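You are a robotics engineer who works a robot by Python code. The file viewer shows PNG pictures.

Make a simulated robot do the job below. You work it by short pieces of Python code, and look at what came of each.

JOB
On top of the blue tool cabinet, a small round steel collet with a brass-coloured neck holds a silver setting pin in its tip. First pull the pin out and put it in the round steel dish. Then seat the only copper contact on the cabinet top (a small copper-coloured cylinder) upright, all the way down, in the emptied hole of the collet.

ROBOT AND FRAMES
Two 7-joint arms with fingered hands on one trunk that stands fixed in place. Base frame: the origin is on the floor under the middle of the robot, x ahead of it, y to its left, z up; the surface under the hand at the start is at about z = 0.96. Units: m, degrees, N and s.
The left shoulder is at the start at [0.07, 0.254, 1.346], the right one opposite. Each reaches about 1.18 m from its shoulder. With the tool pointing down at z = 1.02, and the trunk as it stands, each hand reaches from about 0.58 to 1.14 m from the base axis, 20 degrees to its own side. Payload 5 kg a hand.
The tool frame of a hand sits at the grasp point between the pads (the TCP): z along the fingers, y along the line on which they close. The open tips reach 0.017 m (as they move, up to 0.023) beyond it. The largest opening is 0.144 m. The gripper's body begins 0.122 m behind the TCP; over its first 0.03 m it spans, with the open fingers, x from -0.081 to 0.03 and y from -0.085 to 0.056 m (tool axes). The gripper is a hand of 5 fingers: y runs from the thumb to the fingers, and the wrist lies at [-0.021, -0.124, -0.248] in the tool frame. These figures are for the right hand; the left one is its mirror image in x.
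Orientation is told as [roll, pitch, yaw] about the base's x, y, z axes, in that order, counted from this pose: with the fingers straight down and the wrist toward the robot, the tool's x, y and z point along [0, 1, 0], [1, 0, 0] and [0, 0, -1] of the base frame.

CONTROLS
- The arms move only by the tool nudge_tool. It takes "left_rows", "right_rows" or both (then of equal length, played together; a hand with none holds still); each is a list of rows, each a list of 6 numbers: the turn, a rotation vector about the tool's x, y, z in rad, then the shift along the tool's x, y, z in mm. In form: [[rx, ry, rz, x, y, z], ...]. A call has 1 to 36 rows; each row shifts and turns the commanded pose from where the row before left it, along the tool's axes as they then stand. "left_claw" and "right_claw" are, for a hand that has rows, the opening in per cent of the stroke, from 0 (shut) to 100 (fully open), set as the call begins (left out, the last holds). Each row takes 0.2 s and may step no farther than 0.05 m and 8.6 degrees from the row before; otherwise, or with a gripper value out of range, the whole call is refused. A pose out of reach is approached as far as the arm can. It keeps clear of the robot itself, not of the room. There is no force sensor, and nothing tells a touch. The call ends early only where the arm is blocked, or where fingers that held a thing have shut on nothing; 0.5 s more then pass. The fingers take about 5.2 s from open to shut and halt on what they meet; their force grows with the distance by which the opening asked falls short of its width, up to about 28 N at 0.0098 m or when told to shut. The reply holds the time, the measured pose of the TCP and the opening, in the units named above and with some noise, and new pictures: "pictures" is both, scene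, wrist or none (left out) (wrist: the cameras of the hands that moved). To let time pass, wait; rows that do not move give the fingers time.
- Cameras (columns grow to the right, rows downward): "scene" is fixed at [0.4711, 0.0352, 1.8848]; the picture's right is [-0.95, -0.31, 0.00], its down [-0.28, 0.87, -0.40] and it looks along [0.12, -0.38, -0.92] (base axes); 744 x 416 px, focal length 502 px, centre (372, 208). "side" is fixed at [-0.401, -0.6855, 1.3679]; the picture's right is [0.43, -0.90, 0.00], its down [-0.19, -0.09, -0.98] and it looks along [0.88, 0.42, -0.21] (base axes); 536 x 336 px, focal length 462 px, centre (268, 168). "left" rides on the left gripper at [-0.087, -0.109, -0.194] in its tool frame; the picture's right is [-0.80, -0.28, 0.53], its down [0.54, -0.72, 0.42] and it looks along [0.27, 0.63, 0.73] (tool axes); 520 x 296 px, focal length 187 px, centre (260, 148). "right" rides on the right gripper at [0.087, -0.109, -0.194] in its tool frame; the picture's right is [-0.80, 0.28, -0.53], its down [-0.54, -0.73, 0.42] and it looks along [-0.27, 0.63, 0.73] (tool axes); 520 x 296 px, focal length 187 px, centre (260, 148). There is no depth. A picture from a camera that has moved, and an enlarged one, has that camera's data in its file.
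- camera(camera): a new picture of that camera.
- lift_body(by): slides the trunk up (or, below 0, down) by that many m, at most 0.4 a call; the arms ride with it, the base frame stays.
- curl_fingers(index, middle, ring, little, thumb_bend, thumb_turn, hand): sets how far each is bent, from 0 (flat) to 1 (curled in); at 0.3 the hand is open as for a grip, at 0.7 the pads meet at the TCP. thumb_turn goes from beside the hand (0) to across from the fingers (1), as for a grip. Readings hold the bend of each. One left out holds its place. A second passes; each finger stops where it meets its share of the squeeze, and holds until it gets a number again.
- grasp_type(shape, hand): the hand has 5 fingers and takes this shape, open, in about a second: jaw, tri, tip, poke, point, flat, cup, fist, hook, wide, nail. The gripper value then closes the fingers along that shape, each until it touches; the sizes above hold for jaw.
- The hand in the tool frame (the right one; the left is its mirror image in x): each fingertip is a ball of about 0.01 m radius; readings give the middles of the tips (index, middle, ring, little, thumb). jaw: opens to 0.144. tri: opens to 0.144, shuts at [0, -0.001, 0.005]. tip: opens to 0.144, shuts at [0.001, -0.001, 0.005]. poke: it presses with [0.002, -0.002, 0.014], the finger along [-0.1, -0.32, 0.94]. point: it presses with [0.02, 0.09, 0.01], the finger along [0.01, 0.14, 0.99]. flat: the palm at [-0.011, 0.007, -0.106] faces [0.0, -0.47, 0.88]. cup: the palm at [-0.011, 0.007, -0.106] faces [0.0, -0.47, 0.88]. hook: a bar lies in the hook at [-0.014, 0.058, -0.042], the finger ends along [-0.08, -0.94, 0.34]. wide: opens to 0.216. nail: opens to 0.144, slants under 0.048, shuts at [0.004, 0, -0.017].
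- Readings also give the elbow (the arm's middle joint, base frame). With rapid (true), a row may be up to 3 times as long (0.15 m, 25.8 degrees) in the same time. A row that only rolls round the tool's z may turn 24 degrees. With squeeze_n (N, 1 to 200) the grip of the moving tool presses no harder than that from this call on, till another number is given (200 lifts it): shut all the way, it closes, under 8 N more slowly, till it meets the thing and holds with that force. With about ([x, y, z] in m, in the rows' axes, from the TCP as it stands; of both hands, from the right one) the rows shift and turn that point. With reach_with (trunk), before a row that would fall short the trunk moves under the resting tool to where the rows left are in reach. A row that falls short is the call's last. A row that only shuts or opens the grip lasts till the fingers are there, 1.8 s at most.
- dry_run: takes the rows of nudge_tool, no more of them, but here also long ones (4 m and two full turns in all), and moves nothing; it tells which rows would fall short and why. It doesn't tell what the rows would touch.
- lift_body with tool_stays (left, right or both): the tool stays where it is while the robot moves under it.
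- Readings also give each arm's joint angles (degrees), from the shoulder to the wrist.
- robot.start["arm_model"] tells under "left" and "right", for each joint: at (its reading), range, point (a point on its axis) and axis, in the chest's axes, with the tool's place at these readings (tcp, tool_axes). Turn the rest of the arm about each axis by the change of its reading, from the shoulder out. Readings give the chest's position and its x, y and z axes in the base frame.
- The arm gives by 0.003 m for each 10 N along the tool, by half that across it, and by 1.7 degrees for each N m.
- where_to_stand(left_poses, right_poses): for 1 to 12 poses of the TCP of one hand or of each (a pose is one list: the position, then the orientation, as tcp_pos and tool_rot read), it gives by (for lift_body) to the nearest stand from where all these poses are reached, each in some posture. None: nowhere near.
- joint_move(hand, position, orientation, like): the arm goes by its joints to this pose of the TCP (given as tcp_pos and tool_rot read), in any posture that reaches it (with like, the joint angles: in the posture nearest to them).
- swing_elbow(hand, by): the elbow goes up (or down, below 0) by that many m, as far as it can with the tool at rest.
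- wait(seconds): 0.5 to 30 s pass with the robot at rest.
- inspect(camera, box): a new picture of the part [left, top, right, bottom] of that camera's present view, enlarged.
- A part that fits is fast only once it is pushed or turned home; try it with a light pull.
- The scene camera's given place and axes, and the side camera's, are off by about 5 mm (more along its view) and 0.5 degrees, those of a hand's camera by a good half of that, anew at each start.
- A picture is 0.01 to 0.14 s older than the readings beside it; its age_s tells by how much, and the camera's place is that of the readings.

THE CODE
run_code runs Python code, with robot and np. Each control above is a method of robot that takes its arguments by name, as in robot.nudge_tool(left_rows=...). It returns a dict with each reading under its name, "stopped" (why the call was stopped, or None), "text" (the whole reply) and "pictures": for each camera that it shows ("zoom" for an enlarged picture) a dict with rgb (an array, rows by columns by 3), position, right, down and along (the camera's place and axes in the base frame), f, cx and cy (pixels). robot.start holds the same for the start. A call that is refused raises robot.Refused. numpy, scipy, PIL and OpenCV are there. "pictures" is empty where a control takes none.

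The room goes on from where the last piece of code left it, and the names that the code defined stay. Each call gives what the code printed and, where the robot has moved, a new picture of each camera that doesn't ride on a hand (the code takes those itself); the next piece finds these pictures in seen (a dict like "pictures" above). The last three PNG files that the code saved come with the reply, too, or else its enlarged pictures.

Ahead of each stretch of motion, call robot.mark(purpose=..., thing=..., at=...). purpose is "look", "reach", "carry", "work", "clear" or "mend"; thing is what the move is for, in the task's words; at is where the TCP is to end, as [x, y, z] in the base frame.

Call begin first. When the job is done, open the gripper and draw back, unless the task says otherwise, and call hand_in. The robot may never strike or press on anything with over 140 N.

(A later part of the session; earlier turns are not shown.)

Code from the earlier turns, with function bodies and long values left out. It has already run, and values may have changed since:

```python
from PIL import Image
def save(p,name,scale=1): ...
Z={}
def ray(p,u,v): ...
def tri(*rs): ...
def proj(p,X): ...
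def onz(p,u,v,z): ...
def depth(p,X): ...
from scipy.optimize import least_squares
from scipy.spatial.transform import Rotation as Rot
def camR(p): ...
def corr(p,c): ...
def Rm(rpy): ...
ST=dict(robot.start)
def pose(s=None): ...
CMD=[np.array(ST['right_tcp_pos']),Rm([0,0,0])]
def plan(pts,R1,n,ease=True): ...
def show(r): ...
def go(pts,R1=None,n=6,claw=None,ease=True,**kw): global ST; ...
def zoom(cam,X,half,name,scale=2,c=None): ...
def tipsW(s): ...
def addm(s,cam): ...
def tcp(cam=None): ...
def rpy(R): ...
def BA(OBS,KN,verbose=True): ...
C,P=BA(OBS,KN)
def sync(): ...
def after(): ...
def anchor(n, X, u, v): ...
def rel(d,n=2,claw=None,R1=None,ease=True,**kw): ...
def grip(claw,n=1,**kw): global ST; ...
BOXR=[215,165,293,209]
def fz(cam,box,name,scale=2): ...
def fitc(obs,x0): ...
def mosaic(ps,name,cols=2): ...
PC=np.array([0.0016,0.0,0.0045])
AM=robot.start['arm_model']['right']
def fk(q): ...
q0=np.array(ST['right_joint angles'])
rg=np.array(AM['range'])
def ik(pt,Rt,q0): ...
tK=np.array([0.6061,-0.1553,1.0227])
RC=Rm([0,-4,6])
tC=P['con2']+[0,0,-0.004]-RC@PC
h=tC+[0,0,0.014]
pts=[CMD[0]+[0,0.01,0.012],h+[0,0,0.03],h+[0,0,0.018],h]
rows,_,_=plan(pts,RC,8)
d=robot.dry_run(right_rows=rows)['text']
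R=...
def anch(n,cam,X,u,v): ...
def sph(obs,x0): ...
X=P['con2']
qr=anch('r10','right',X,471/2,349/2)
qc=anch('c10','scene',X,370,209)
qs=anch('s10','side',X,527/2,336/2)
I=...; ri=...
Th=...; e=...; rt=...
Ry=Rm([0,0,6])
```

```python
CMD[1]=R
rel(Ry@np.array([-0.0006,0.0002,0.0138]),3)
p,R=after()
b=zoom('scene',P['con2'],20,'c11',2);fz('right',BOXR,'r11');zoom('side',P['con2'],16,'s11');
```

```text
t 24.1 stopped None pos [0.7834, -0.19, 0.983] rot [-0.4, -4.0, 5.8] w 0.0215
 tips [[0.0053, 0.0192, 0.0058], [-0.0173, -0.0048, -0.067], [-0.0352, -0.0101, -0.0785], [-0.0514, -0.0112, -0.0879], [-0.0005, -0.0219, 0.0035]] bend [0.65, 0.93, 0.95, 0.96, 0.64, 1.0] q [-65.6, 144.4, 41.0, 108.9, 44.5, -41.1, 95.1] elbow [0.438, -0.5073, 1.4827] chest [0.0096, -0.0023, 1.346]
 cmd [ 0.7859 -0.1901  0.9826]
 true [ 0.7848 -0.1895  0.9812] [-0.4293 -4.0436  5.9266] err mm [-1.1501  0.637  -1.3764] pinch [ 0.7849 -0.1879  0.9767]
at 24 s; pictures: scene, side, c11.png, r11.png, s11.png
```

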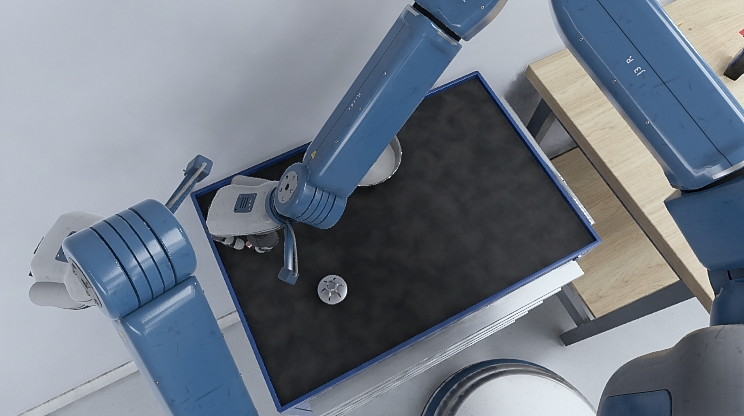

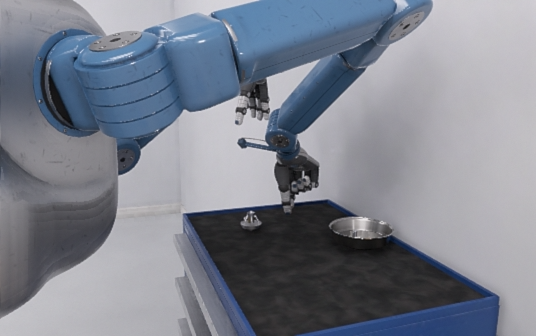

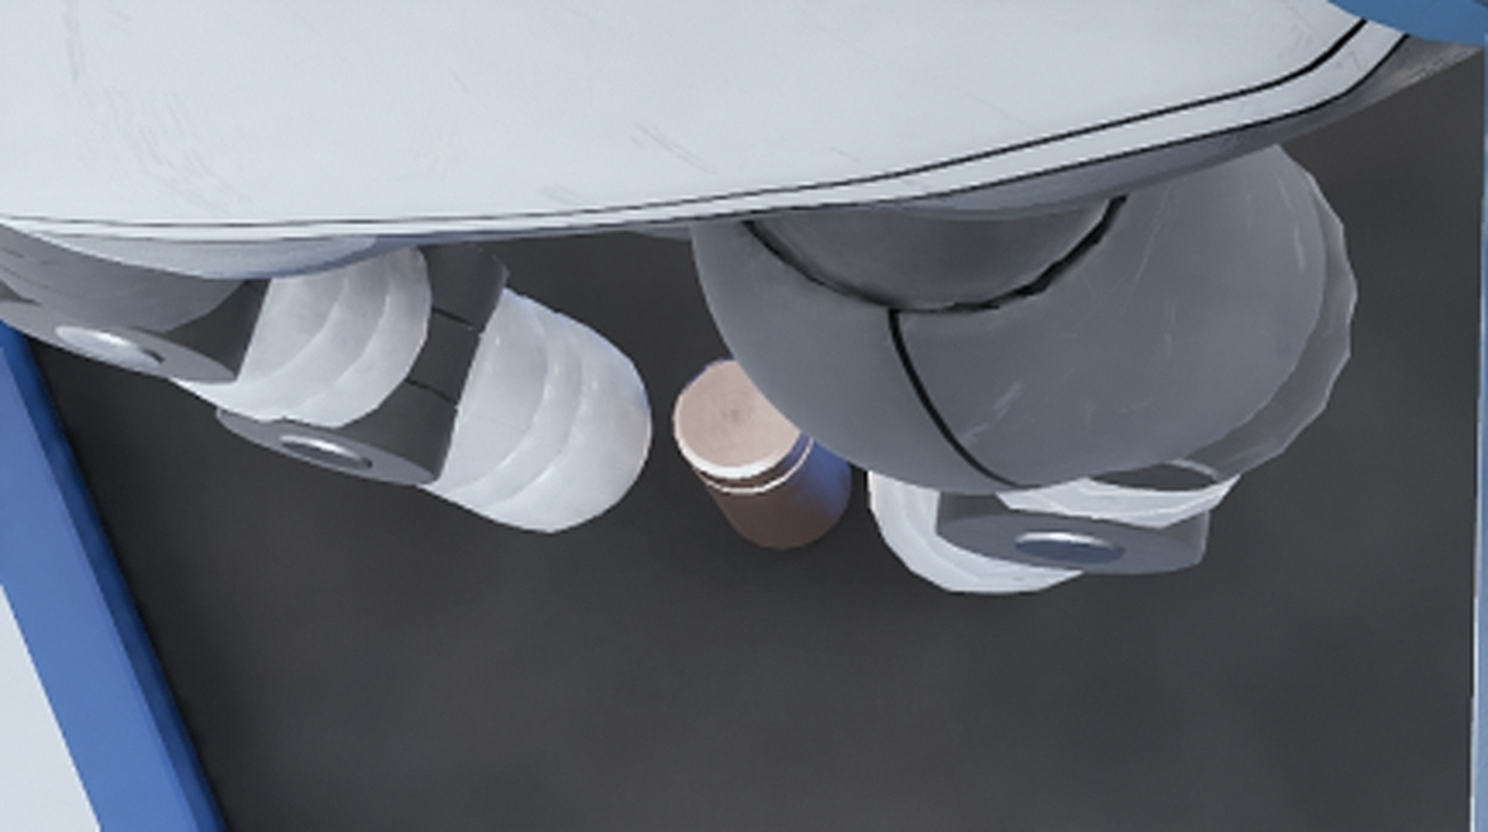

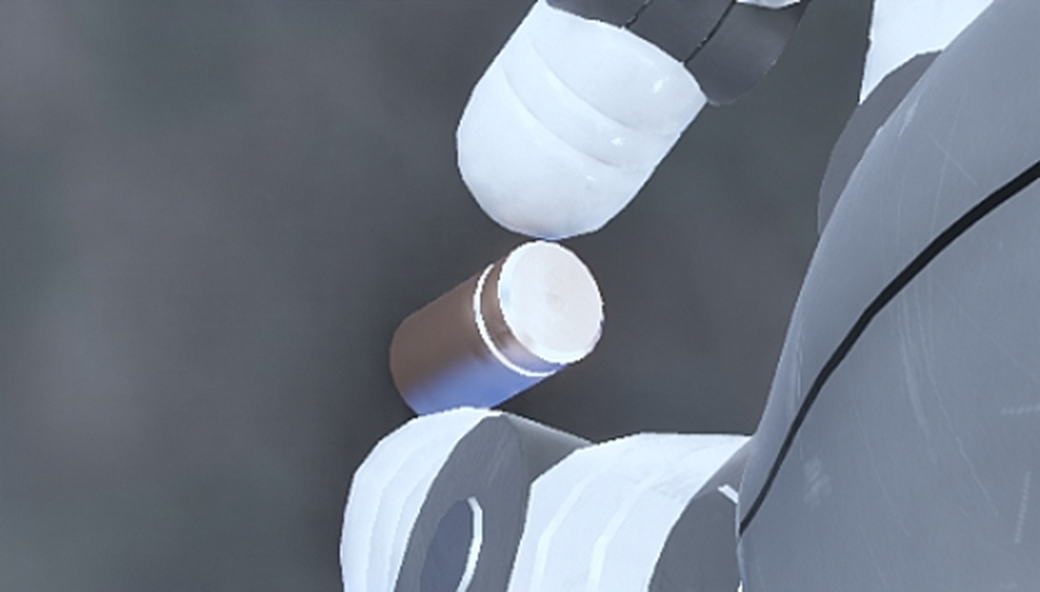

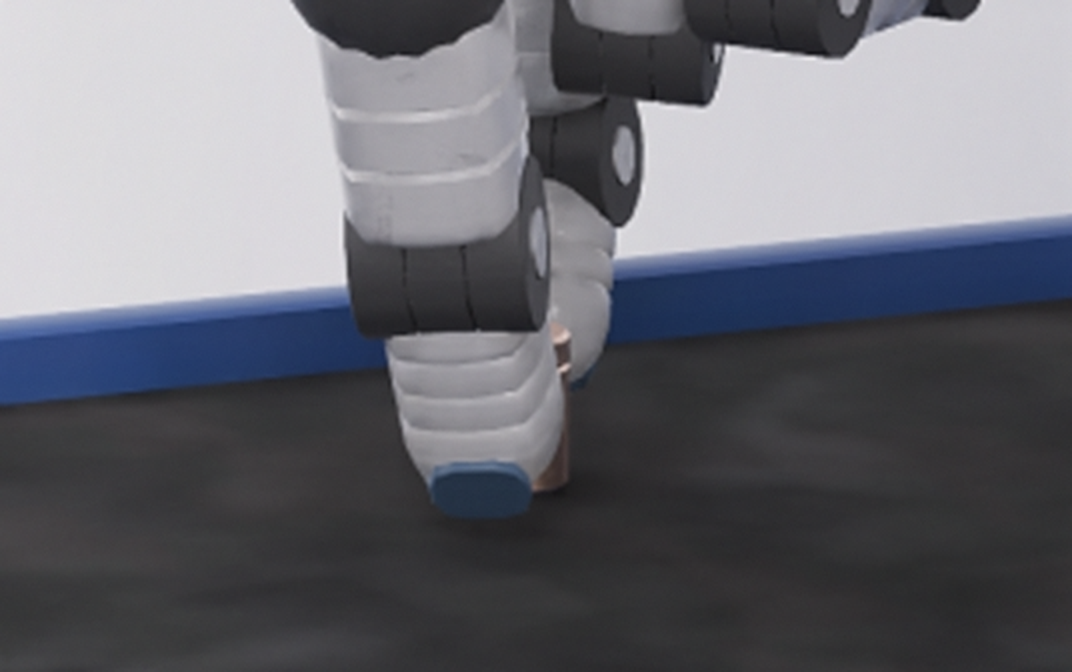

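```python
qr=anch('r11','right',X,551/2,303/2);qc=anch('c11','scene',X,370,209);qs=anch('s11','side',X,527/2,336/2)
I,ri,e=sph([(qr,2,[(456,135),(459,175),(480,208),(512,231),(550,239),(592,232),(622,209)]),(qs,2,[(610,320),(602,355),(580,379)]),(qc,2,[(652,425),(640,480),(595,518),(550,533),(635,368)])],X+[.02,0,.0]);print(I,ri,e)
Th,rt,e=sph([(qr,2,[(340,540),(352,480),(385,440),(415,420)]),(qs,2,[(402,432),(411,462),(563,417),(554,454),(541,474)]),(qc,2,[(869,480),(882,530),(925,577),(985,593)])],X+[-.02,0,.0]);print(Th,rt,e)
print('idx',Ry.T@(I-X)*1000,'thumb',Ry.T@(Th-X)*1000)
```

```text
r11 shift [ 0.77 -1.08  0.97]
c11 shift [-0.09 -0.08 -0.01]
s11 shift [0.12 0.09 0.5 ]
[ 0.8038 -0.1824  0.9785] 0.009710096895228355 [-0.1  0.1 -0.  -0.1 -0.1  0.1 -0.  -0.   0.1  0.  -0.   0.3 -0.1  0.
  0. ]
[ 0.7631 -0.191   0.9769] 0.01095664549181923 [-0.2  0.1 -0.   0.1  0.1  0.4 -0.  -0.1  0.   0.1 -0.  -0.1 -0.4]
idx [ 3.6262 18.5048  3.4272] thumb [ -0.6728 -22.8601   4.9895]
at 24 s; pictures: none, as the robot has not moved
```

```python
rel(Ry@np.array([-0.0015,0.0007,0.0]),1)
grip(0,1,squeeze_n=5)
p,R=after()
b=zoom('scene',P['con2'],20,'c12',2);fz('right',BOXR,'r12');zoom('side',P['con2'],16,'s12');
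```

```text
t 24.8 stopped None pos [0.7862, -0.1908, 0.9821] rot [-0.4, -4.0, 5.8] w 0.0226
 tips [[0.0081, 0.0187, 0.0055], [-0.019, -0.0049, -0.0674], [-0.0351, -0.0097, -0.0777], [-0.0514, -0.0112, -0.0879], [-0.0005, -0.0219, 0.0035]] bend [0.65, 0.93, 0.95, 0.96, 0.64, 1.0] q [-65.6, 144.4, 40.9, 108.6, 44.7, -40.8, 94.8] elbow [0.438, -0.5073, 1.4827] chest [0.0096, -0.0024, 1.346]
 cmd [ 0.7868 -0.1915  0.9826]
t 26.4 stopped None pos [0.786, -0.1906, 0.9821] rot [-0.4, -4.0, 5.8] w 0.0061
 tips [[0.0044, 0.0154, 0.0059], [-0.0144, -0.0056, -0.0758], [-0.0353, -0.0099, -0.0858], [-0.0512, -0.0103, -0.0954], [-0.0009, -0.0127, 0.0036]] bend [0.67, 0.97, 0.99, 1.0, 0.69, 1.0] q [-65.6, 144.4, 40.9, 108.6, 44.6, -40.8, 94.9] elbow [0.438, -0.5073, 1.4827] chest [0.0096, -0.0024, 1.346]
 true [ 0.7872 -0.1909  0.9808] [-0.3116 -4.0422  6.0336] err mm [ 0.4046  0.5955 -1.7607] pinch [ 0.7873 -0.1893  0.9763]
at 26 s; pictures: scene, side, c12.png, r12.png, s12.png
```

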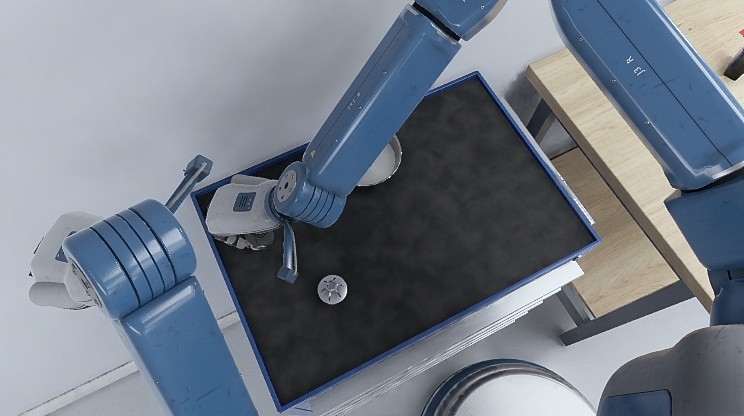

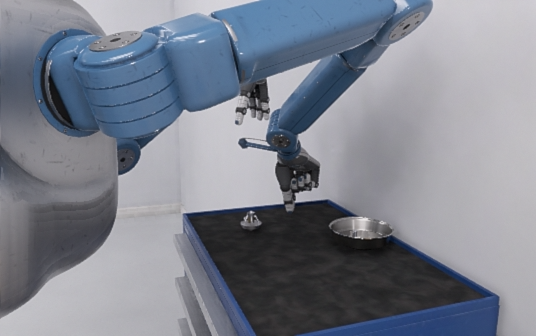

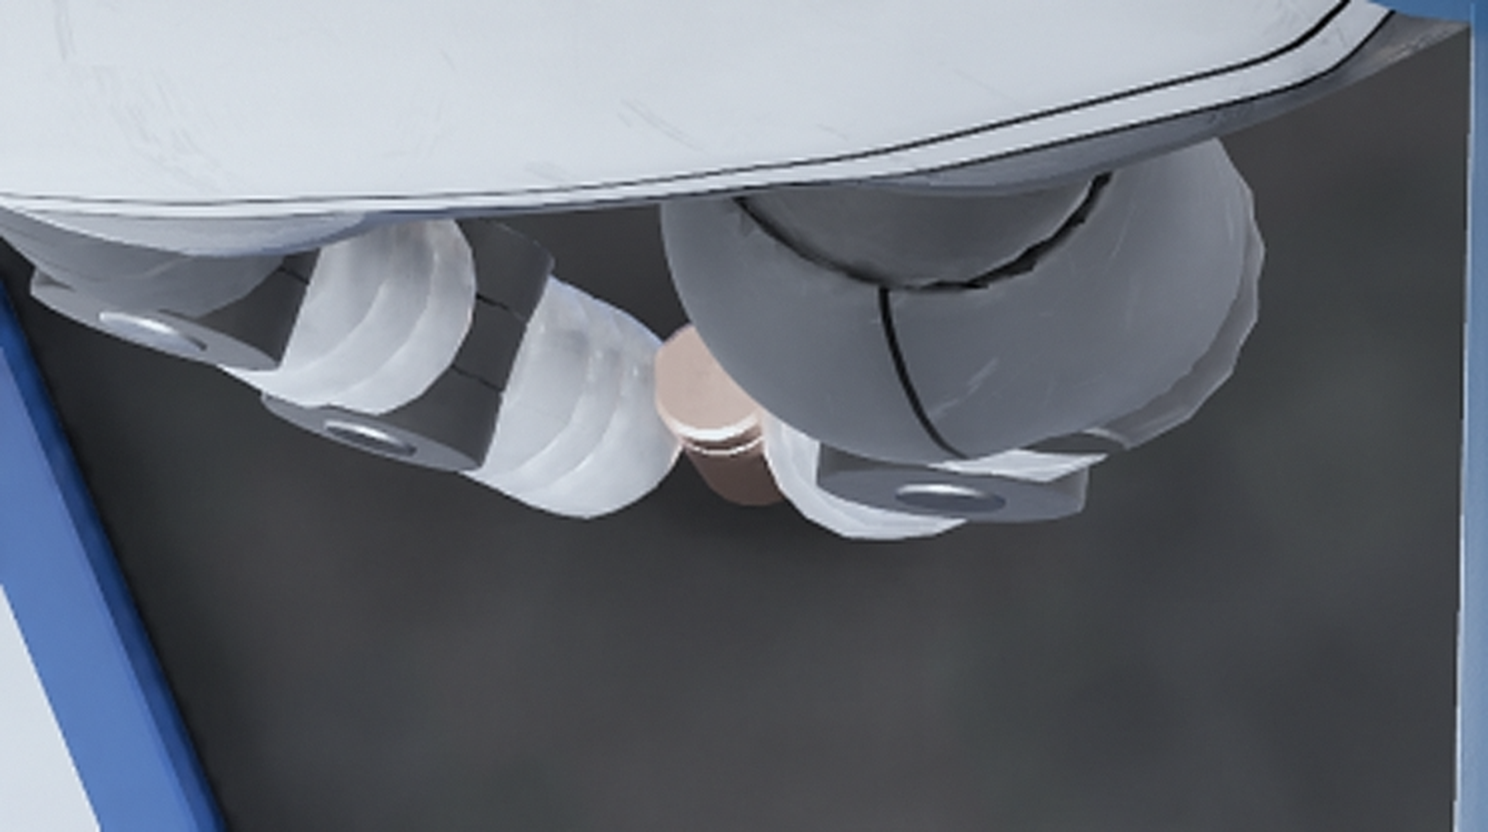

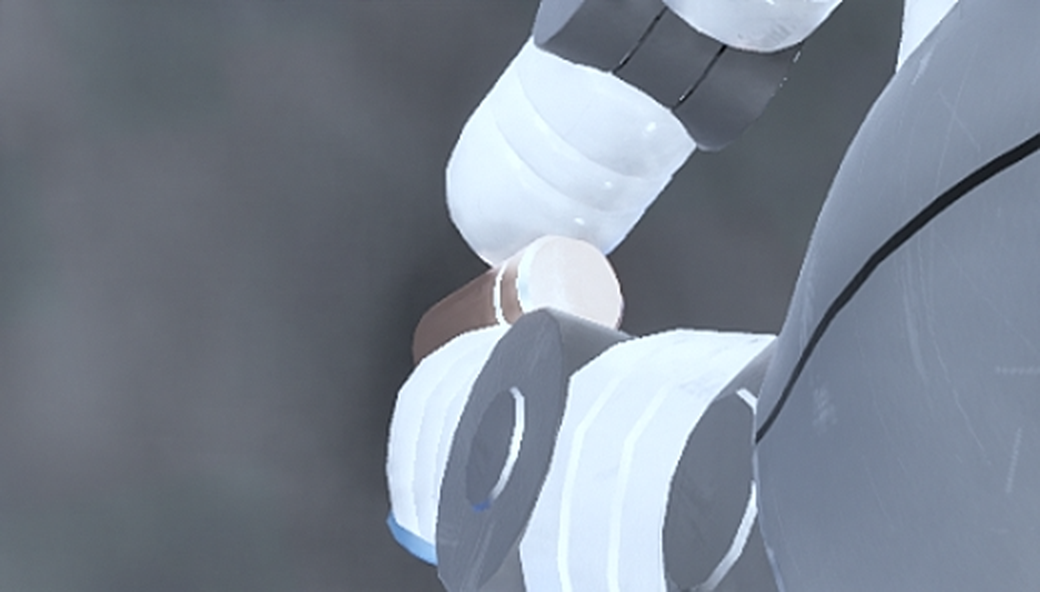

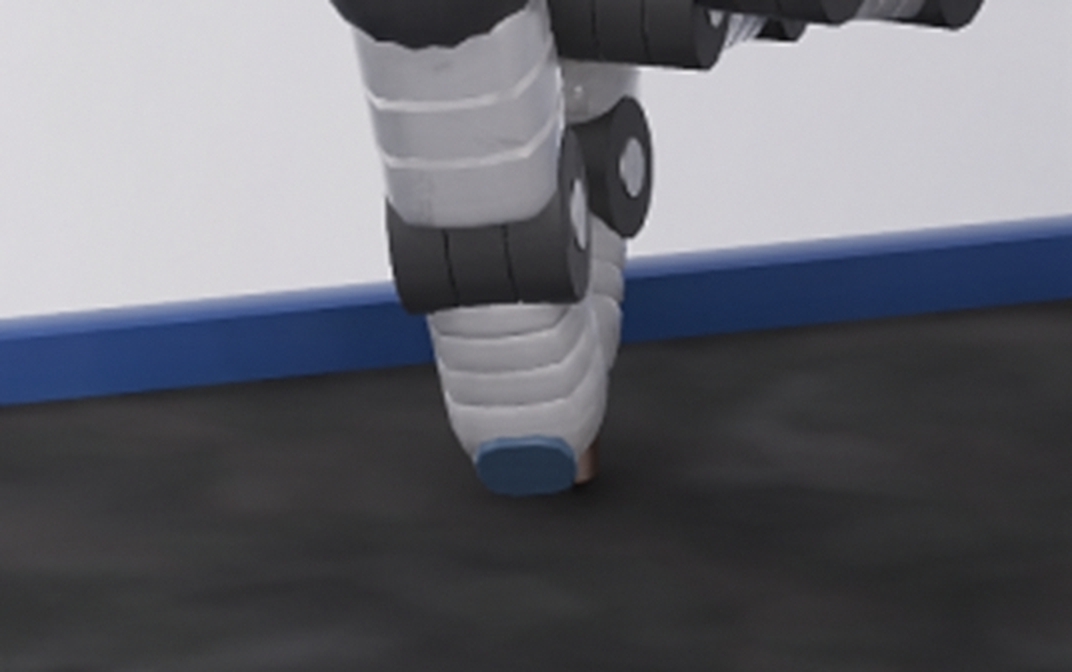

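```python
robot.mark(purpose='carry',thing='copper contact to the hole of the collet',at=[0.605,-0.154,1.023])
CMD[0]=np.array([0.7864,-0.1908,0.982])
rel([0,0,0.024],4)
p,R=after()
b=zoom('scene',p,20,'c13',2);fz('right',BOXR,'r13');zoom('side',p-[0,0,0.012],18,'s13');
```

```text
t 27.5 stopped None pos [0.7866, -0.1917, 1.0059] rot [-0.4, -4.1, 5.8] w 0.0057
 tips [[0.0024, 0.015, 0.0058], [-0.0131, -0.0029, -0.0812], [-0.0355, -0.0077, -0.091], [-0.0522, -0.0086, -0.0969], [-0.0029, -0.0127, 0.0039]] bend [0.66, 1.0, 1.0, 1.0, 0.7, 1.0] q [-62.8, 144.1, 40.5, 109.4, 47.7, -40.6, 93.0] elbow [0.43, -0.5099, 1.5008] chest [0.0094, -0.0024, 1.346]
 cmd [ 0.7864 -0.1908  1.006 ]
 true [ 0.7869 -0.1926  1.0059] [-0.3005 -4.116   6.056 ] err mm [ 0.538  -1.8094 -0.1312] pinch [ 0.7871 -0.191   1.0014]
at 28 s; pictures: scene, side, c13.png, r13.png, s13.png
```

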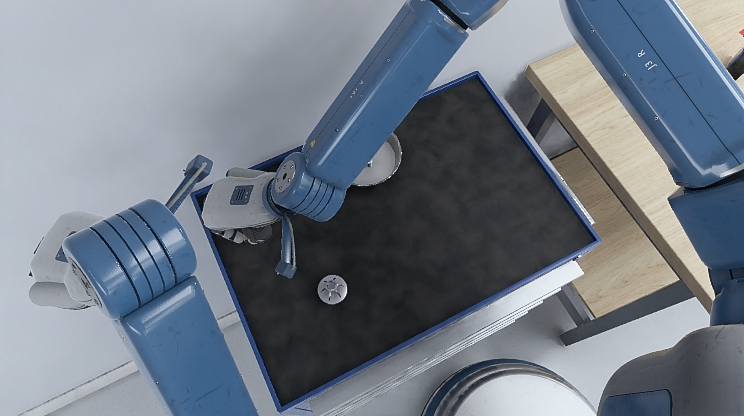

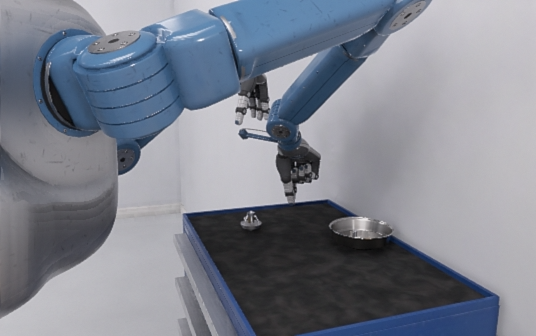

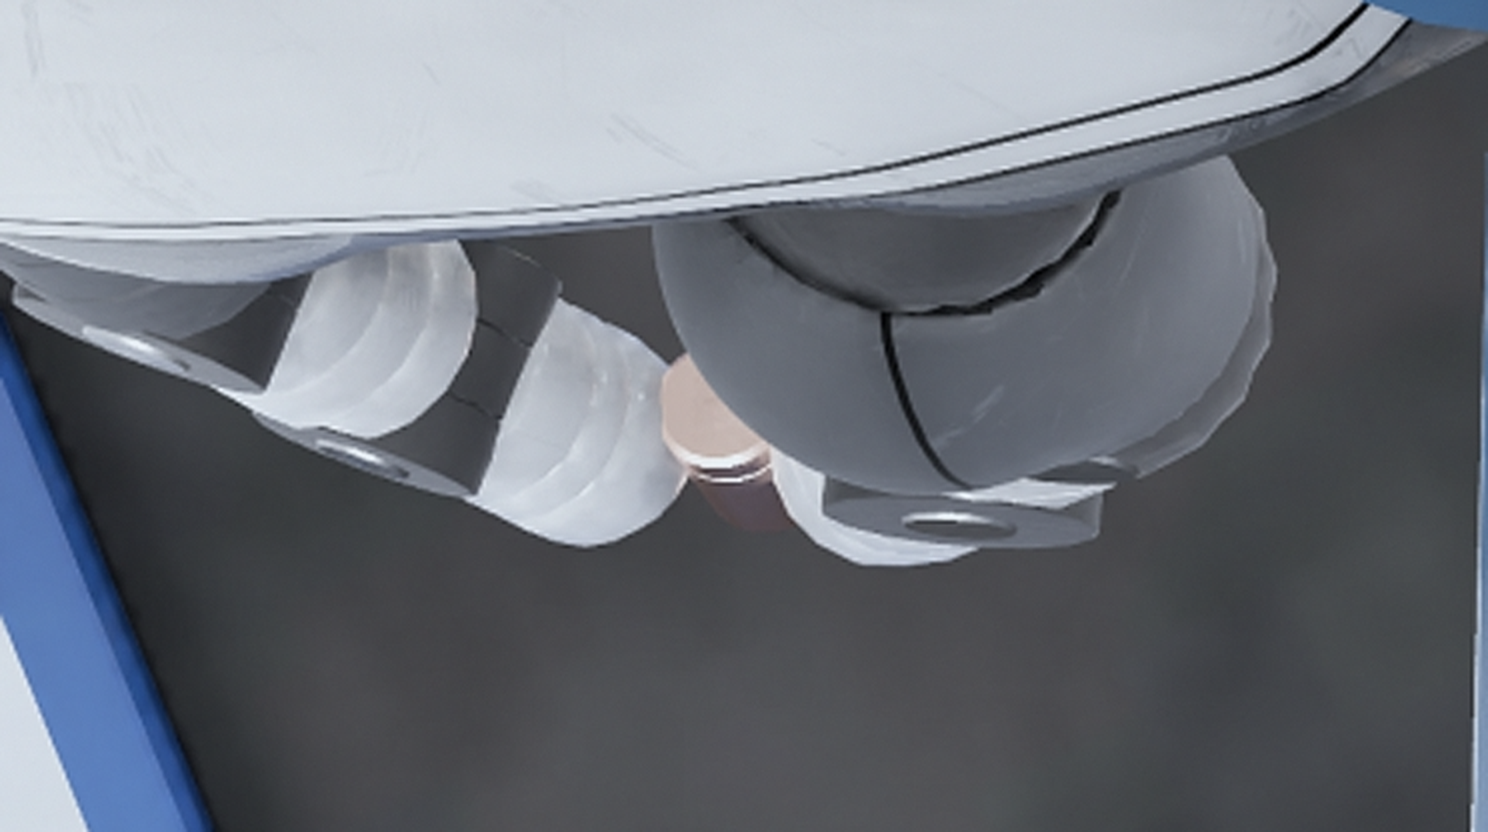

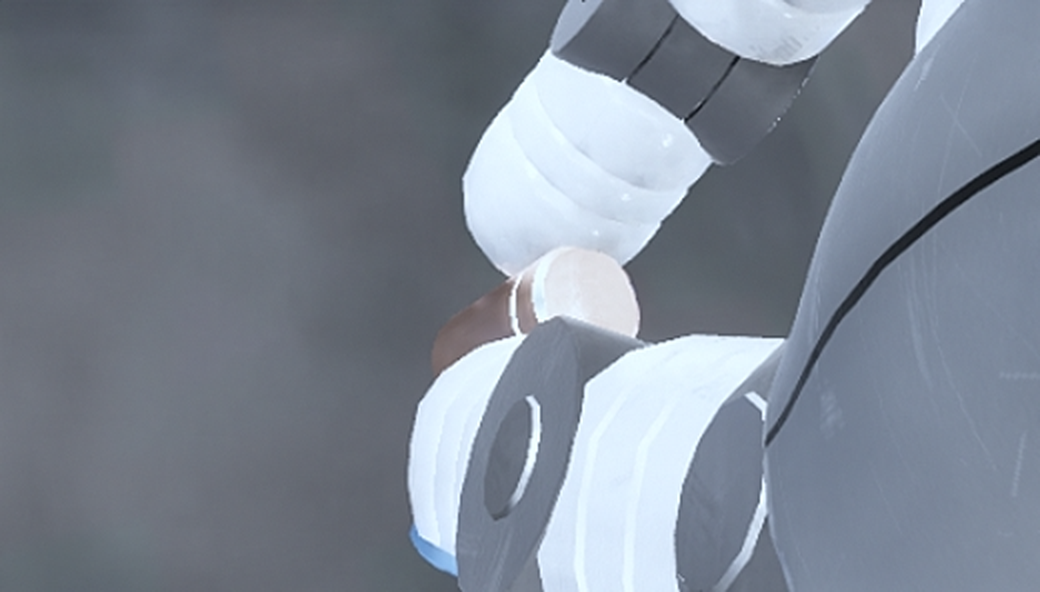

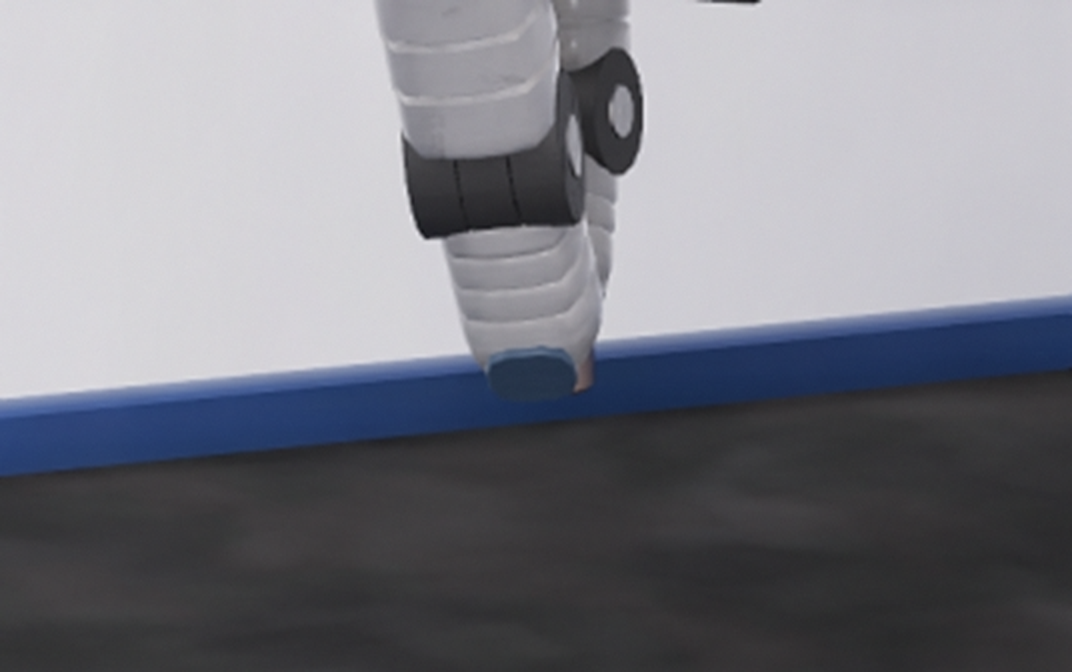

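```python
RK=Rm([0,-4,-16])
top=np.array([-0.003,0.002,0.0005])
h=np.array([0.6061,-0.1553,1.0079+0.010+0.021])-RK@top
CMD[0]=np.array([0.7866,-0.1916,1.0059]);CMD[1]=Rm([-0.35,-4.1,5.9])
pts=[CMD[0]+[-0.01,0,0.05],h+[0.02,0,0.04],h+[0,0,0.02],h]
rows,_,_=plan(pts,RK,11);d=robot.dry_run(right_rows=rows+[[0,0,0,0,0,18]])['text'];print(d)
if d.startswith('every'):
    go(pts,RK,11)
    p,R=after()
    fz('scene',[302,260,364,320],'c14',2);fz('right',BOXR,'r14');fz('side',[232,190,272,228],'s14');
```

```text
every row is in reach
right fingertips at the last pose, as now bent (base frame): [[0.622, -0.155, 1.017], [0.595, -0.163, 1.103], [0.583, -0.183, 1.113], [0.577, -0.198, 1.12], [0.593, -0.152, 1.018]]
t 30.1 stopped None pos [0.6044, -0.1529, 1.0399] rot [0.0, -3.7, -15.7] w 0.0057
 tips [[0.0024, 0.015, 0.0058], [-0.0131, -0.0029, -0.0812], [-0.0355, -0.0077, -0.091], [-0.0522, -0.0086, -0.0969], [-0.0029, -0.0127, 0.0039]] bend [0.66, 1.0, 1.0, 1.0, 0.7, 1.0] q [-60.1, 146.6, 47.1, 135.2, 50.7, -74.5, 125.6] elbow [0.4334, -0.4909, 1.5291] chest [0.0089, -0.0015, 1.3465]
 cmd [ 0.605  -0.1519  1.0393]
 true [ 0.6051 -0.1531  1.0399] [ -0.005   -3.8068 -15.6551] err mm [ 0.0906 -1.2893  0.5997] pinch [ 0.6058 -0.1517  1.0354]
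at 30 s; pictures: scene, side, c14.png, r14.png, s14.png
```

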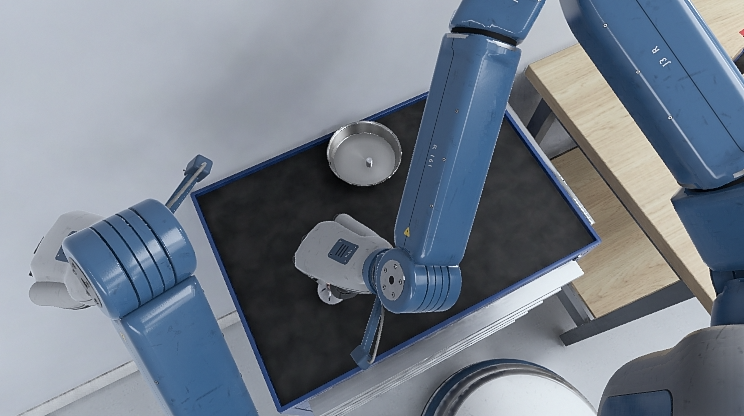

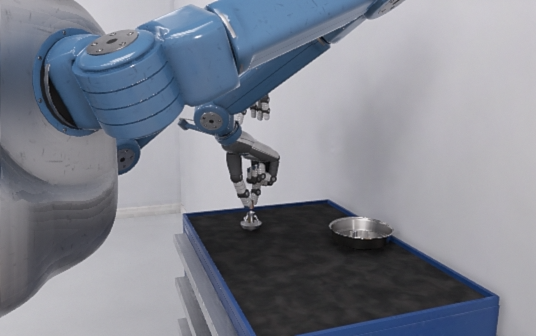

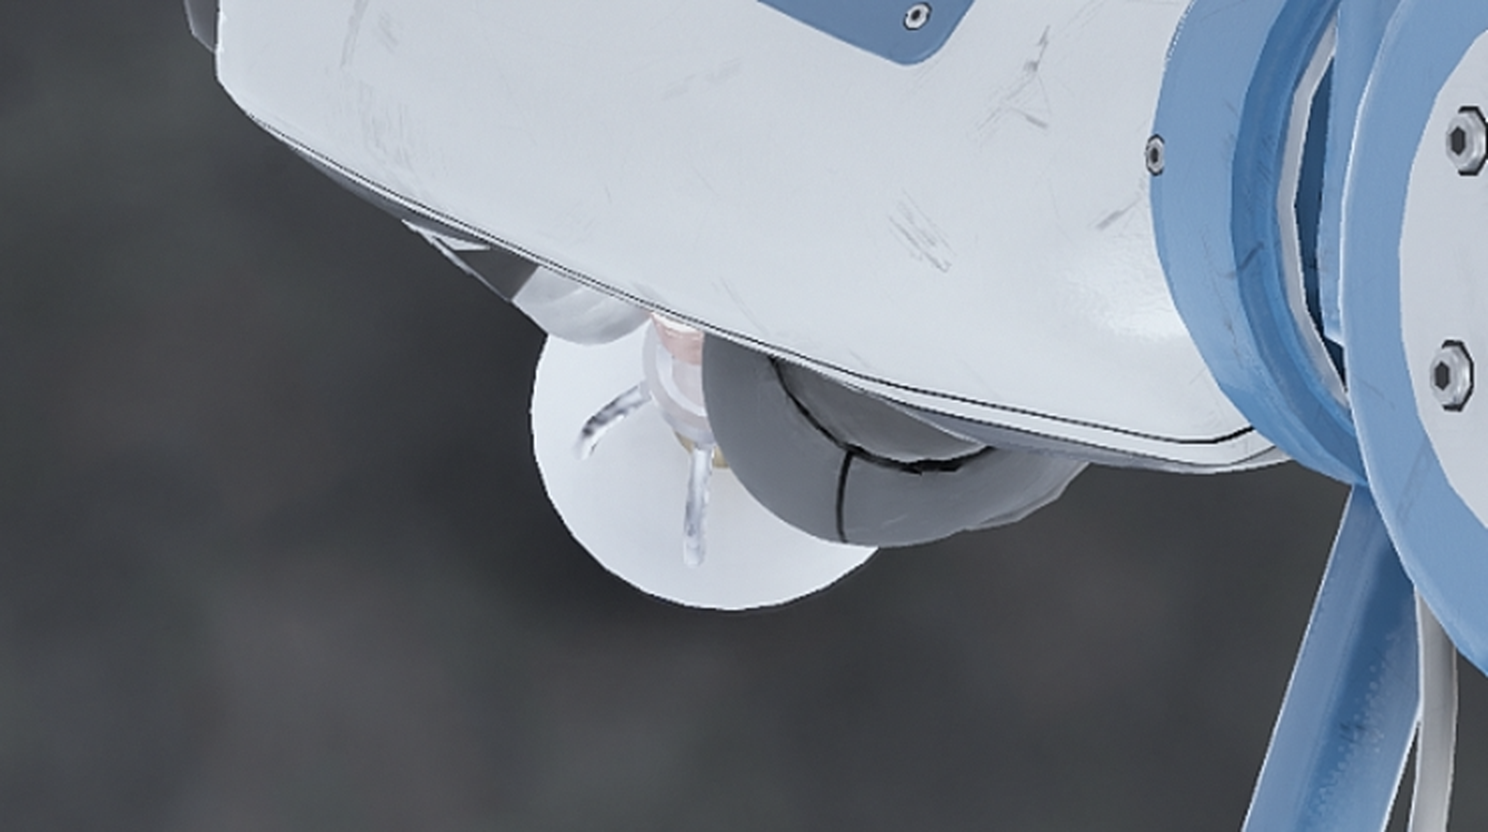

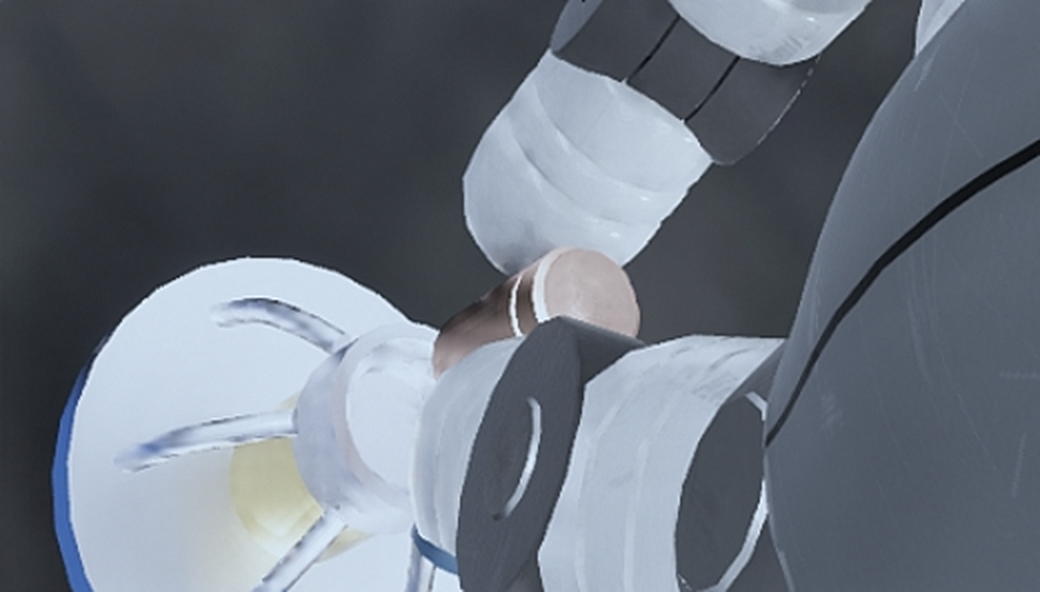

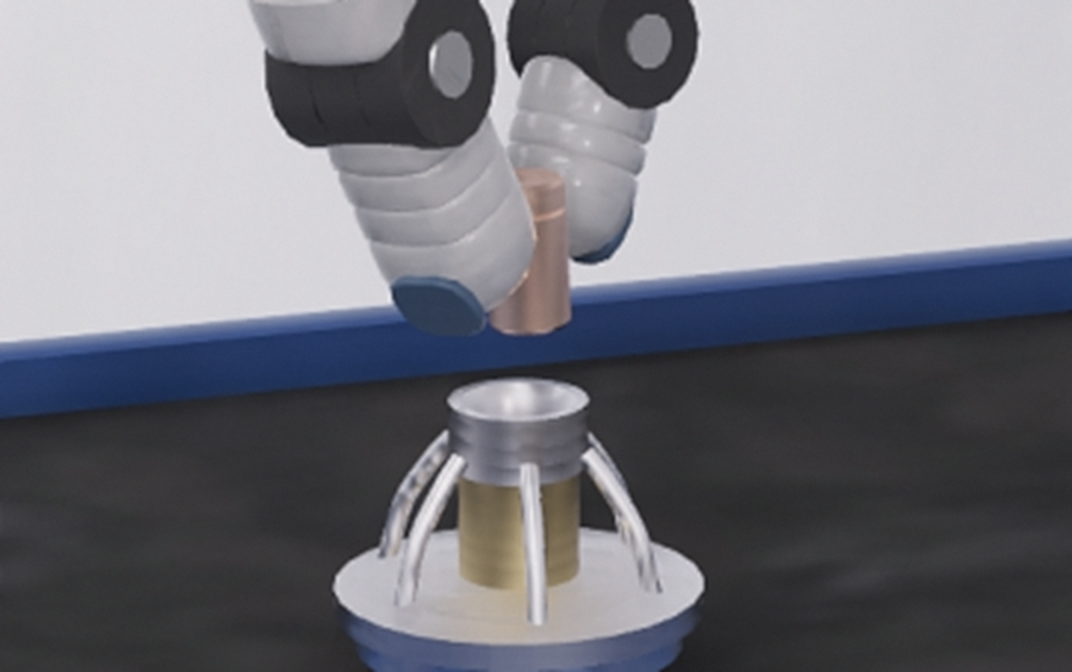

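```python
import cv2
K=tri(ray(corr(Z['c7'],C['scene']),721/2,354/2),ray(corr(Z['s7'],C['side']),518.5/2,223/2))[0]
Kd=tri(ray(corr(Z['c7'],C['scene']),735.5/2,408.5/2),ray(corr(Z['s7'],C['side']),519.5/2,408/2))[0]
print('collar',K,'disc',Kd)
def circ(c,r,ax=(0,0,1),n=180):
    ax=np.array(ax,float);ax/=np.linalg.norm(ax);a=np.cross(ax,[0,1,0]);a/=np.linalg.norm(a);b=np.cross(ax,a)
    t=np.linspace(0,2*np.pi,n,endpoint=False);return np.array(c)+r*(np.outer(np.cos(t),a)+np.outer(np.sin(t),b))
from scipy.spatial import ConvexHull
def sdist(q,pts3,uv):
    E=ConvexHull(proj(q,pts3)).equations
    return (np.array(uv)@E[:,:2].T+E[:,2]).max(1)*depth(q,pts3.mean(0))/q['f']
def anch_disc(n,uv):
    q0=corr(Z[n],C['right'])
    def mk(x): q=dict(q0);q['position']=q0['position']+x;return q
    s=least_squares(lambda x:np.r_[sdist(mk(x*1e-3),circ(Kd,0.027),np.array(uv)/2)/2e-4,x/1.0],np.zeros(3),diff_step=None)
    print('anchor',s.x,np.round(s.fun,1));return mk(s.x*1e-3)
def cylp(x,L=0.0205):
    b=K+x[:3]*1e-3;ax=np.array([np.radians(x[3]),np.radians(x[4]),1.]);ax/=np.linalg.norm(ax)
    return np.r_[circ(b,0.006,ax),circ(b+ax*L,0.006,ax)],b,ax
def fitcyl(obs,z0):
    s=least_squares(lambda x:np.r_[np.concatenate([sdist(q,cylp(x)[0],np.array(l)/2) for q,l in obs])/2e-4,x[3:]/10],[0.1,0.1,z0,0.1,0.1])
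    print('bottom rel. hole mm',s.x[:3],'tilt x,y deg',s.x[3:],np.round(s.fun,1));return s.x
def overlay(q,curves,name,k=2):
    im=cv2.resize(np.ascontiguousarray(q['rgb']),None,fx=k,fy=k,interpolation=cv2.INTER_CUBIC)
    for c in curves:
        for u,v in proj(q,c)[::3]*k: cv2.circle(im,(int(round(u)),int(round(v))),1,(255,0,0),-1)
    Image.fromarray(im).save(name)
qr=anch_disc('r14',[(250,257),(200,265),(150,295),(108,340),(80,405),(68,480),(77,560),(320,264),(370,288)])
qs=corr(Z['s14'],C['side']);qc=corr(Z['c14'],C['scene'])
x=fitcyl([(qr,[(433,360),(441,329),(480,298),(520,272),(572,247),(610,257),(633,287),(640,320)]),(qs,[(565,185),(568,250),(571,315),(530,334),(490,322),(530,168)]),(qc,[(700,365),(665,345)])],11)
cy=cylp(x)[0];cur=[cy,circ(K,0.0102),circ(K,0.0082),circ(Kd,0.027)]
overlay(qr,cur,'o1.png');overlay(qs,cur,'o2.png');overlay(qc,cur,'o3.png')
```

```text
collar [ 0.606  -0.155   1.0079] disc [ 0.606  -0.1549  0.9797]
anchor [ 0.3705 -0.0988 -0.3611] [-0.1  1.1 -0.3 -0.4 -1.5 -0.3  1.9  0.7 -0.2  0.4 -0.1 -0.4]
bottom rel. hole mm [ 2.2194 -0.9424 11.4936] tilt x,y deg [-2.7835  3.23  ] [ 1.3  0.6  0.4  0.9 -0.7 -0.9 -1.6 -1.5  2.4  0.8 -0.8  0.5 -0.3  3.4
 -0.8 -2.3 -0.3  0.3]
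at 30 s; pictures: o1.png, o2.png, o3.png
```

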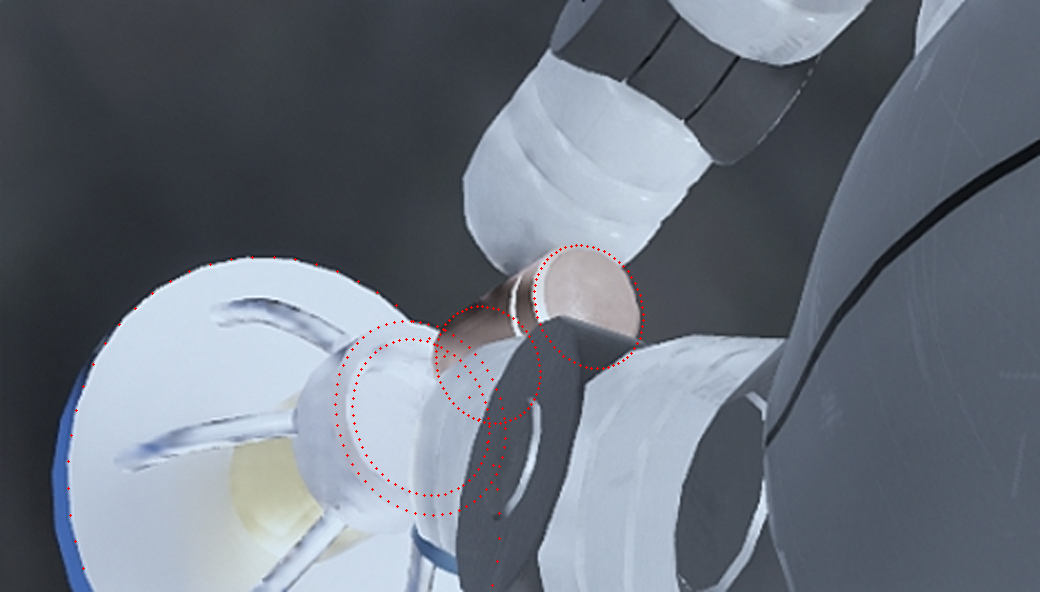

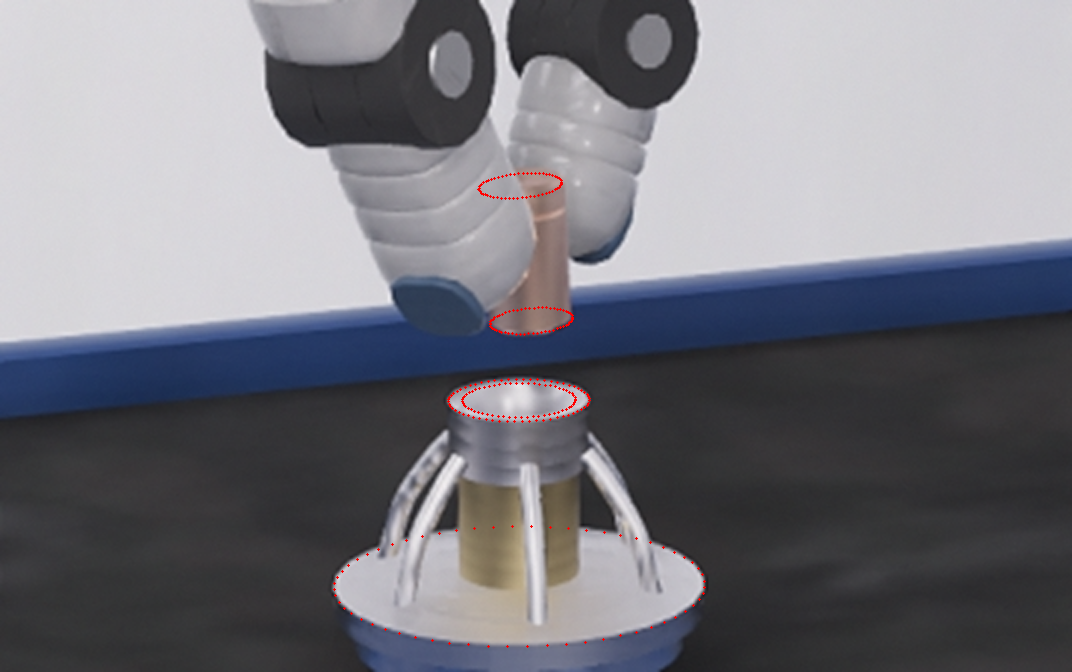

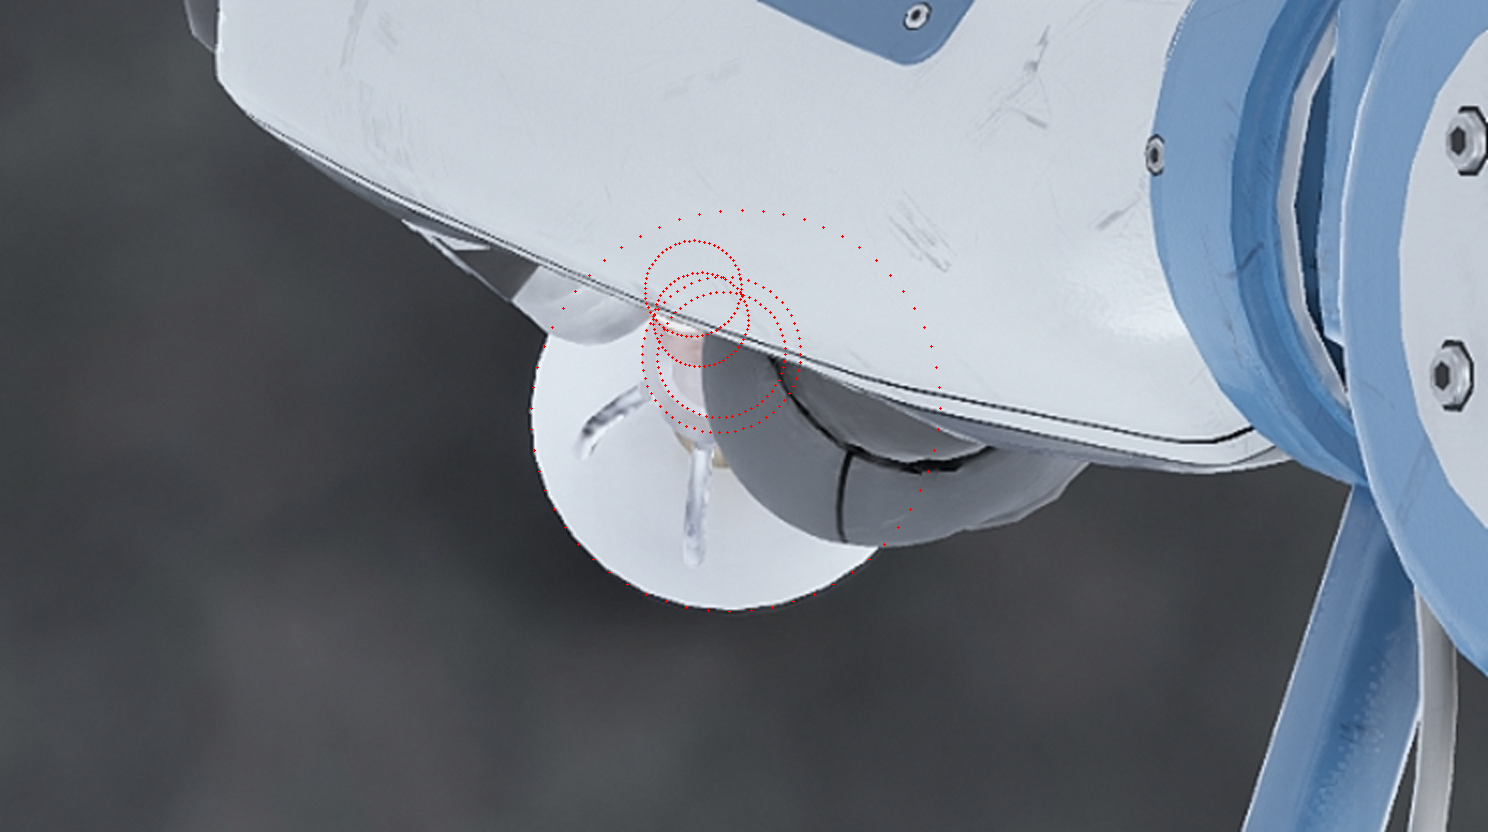

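```python
CMD[0]=(p+np.array(ST['right_tcp_pos']))/2+np.array([0.0004,0,-0.0003]);CMD[1]=R
b=K+x[:3]*1e-3
dR=Rot.from_rotvec(np.radians([2.0,2.7,0])).as_matrix()
print(dR@cylp(x)[2])
t=K+[0,0,0.002]+dR@(CMD[0]-b)
pts=[t+[0,0,0.006],t]
rows,_,_=plan(pts,dR@R,4);d=robot.dry_run(right_rows=rows+[[0,0,0,0,0,8]])['text'];print(d,ik(t-[0,0,0.008],dR@R,np.array(ST['right_joint angles'])))
if d.startswith('every'):
    go(pts,dR@R,4)
    p,R=after()
    fz('scene',[302,260,364,320],'c15',2);fz('right',BOXR,'r15');fz('side',[232,190,272,228],'s15');
```

```text
[-0.0014  0.0214  0.9998]
every row is in reach
right fingertips at the last pose, as now bent (base frame): [[0.619, -0.154, 1.017], [0.596, -0.165, 1.104], [0.585, -0.186, 1.113], [0.58, -0.201, 1.12], [0.591, -0.151, 1.019]] [-62.6 144.3  47.3 133.2  50.7 -71.5 123.2]
t 31.3 stopped None pos [0.6043, -0.1514, 1.0315] rot [1.0, -0.9, -15.6] w 0.0057
 tips [[0.0024, 0.015, 0.0058], [-0.0131, -0.0029, -0.0812], [-0.0355, -0.0077, -0.091], [-0.0522, -0.0086, -0.0969], [-0.0029, -0.0127, 0.0039]] bend [0.66, 1.0, 1.0, 1.0, 0.7, 1.0] q [-60.6, 145.4, 47.0, 134.0, 52.1, -71.5, 123.9] elbow [0.4308, -0.4962, 1.5221] chest [0.0087, -0.0012, 1.3465]
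 cmd [ 0.6039 -0.1528  1.0303]
 true [ 0.6044 -0.1509  1.0321] [  1.1479  -0.8471 -15.6265] err mm [0.5167 1.8914 1.8227] pinch [ 0.6049 -0.1493  1.0277]
at 31 s; pictures: scene, side, c15.png, r15.png, s15.png
```

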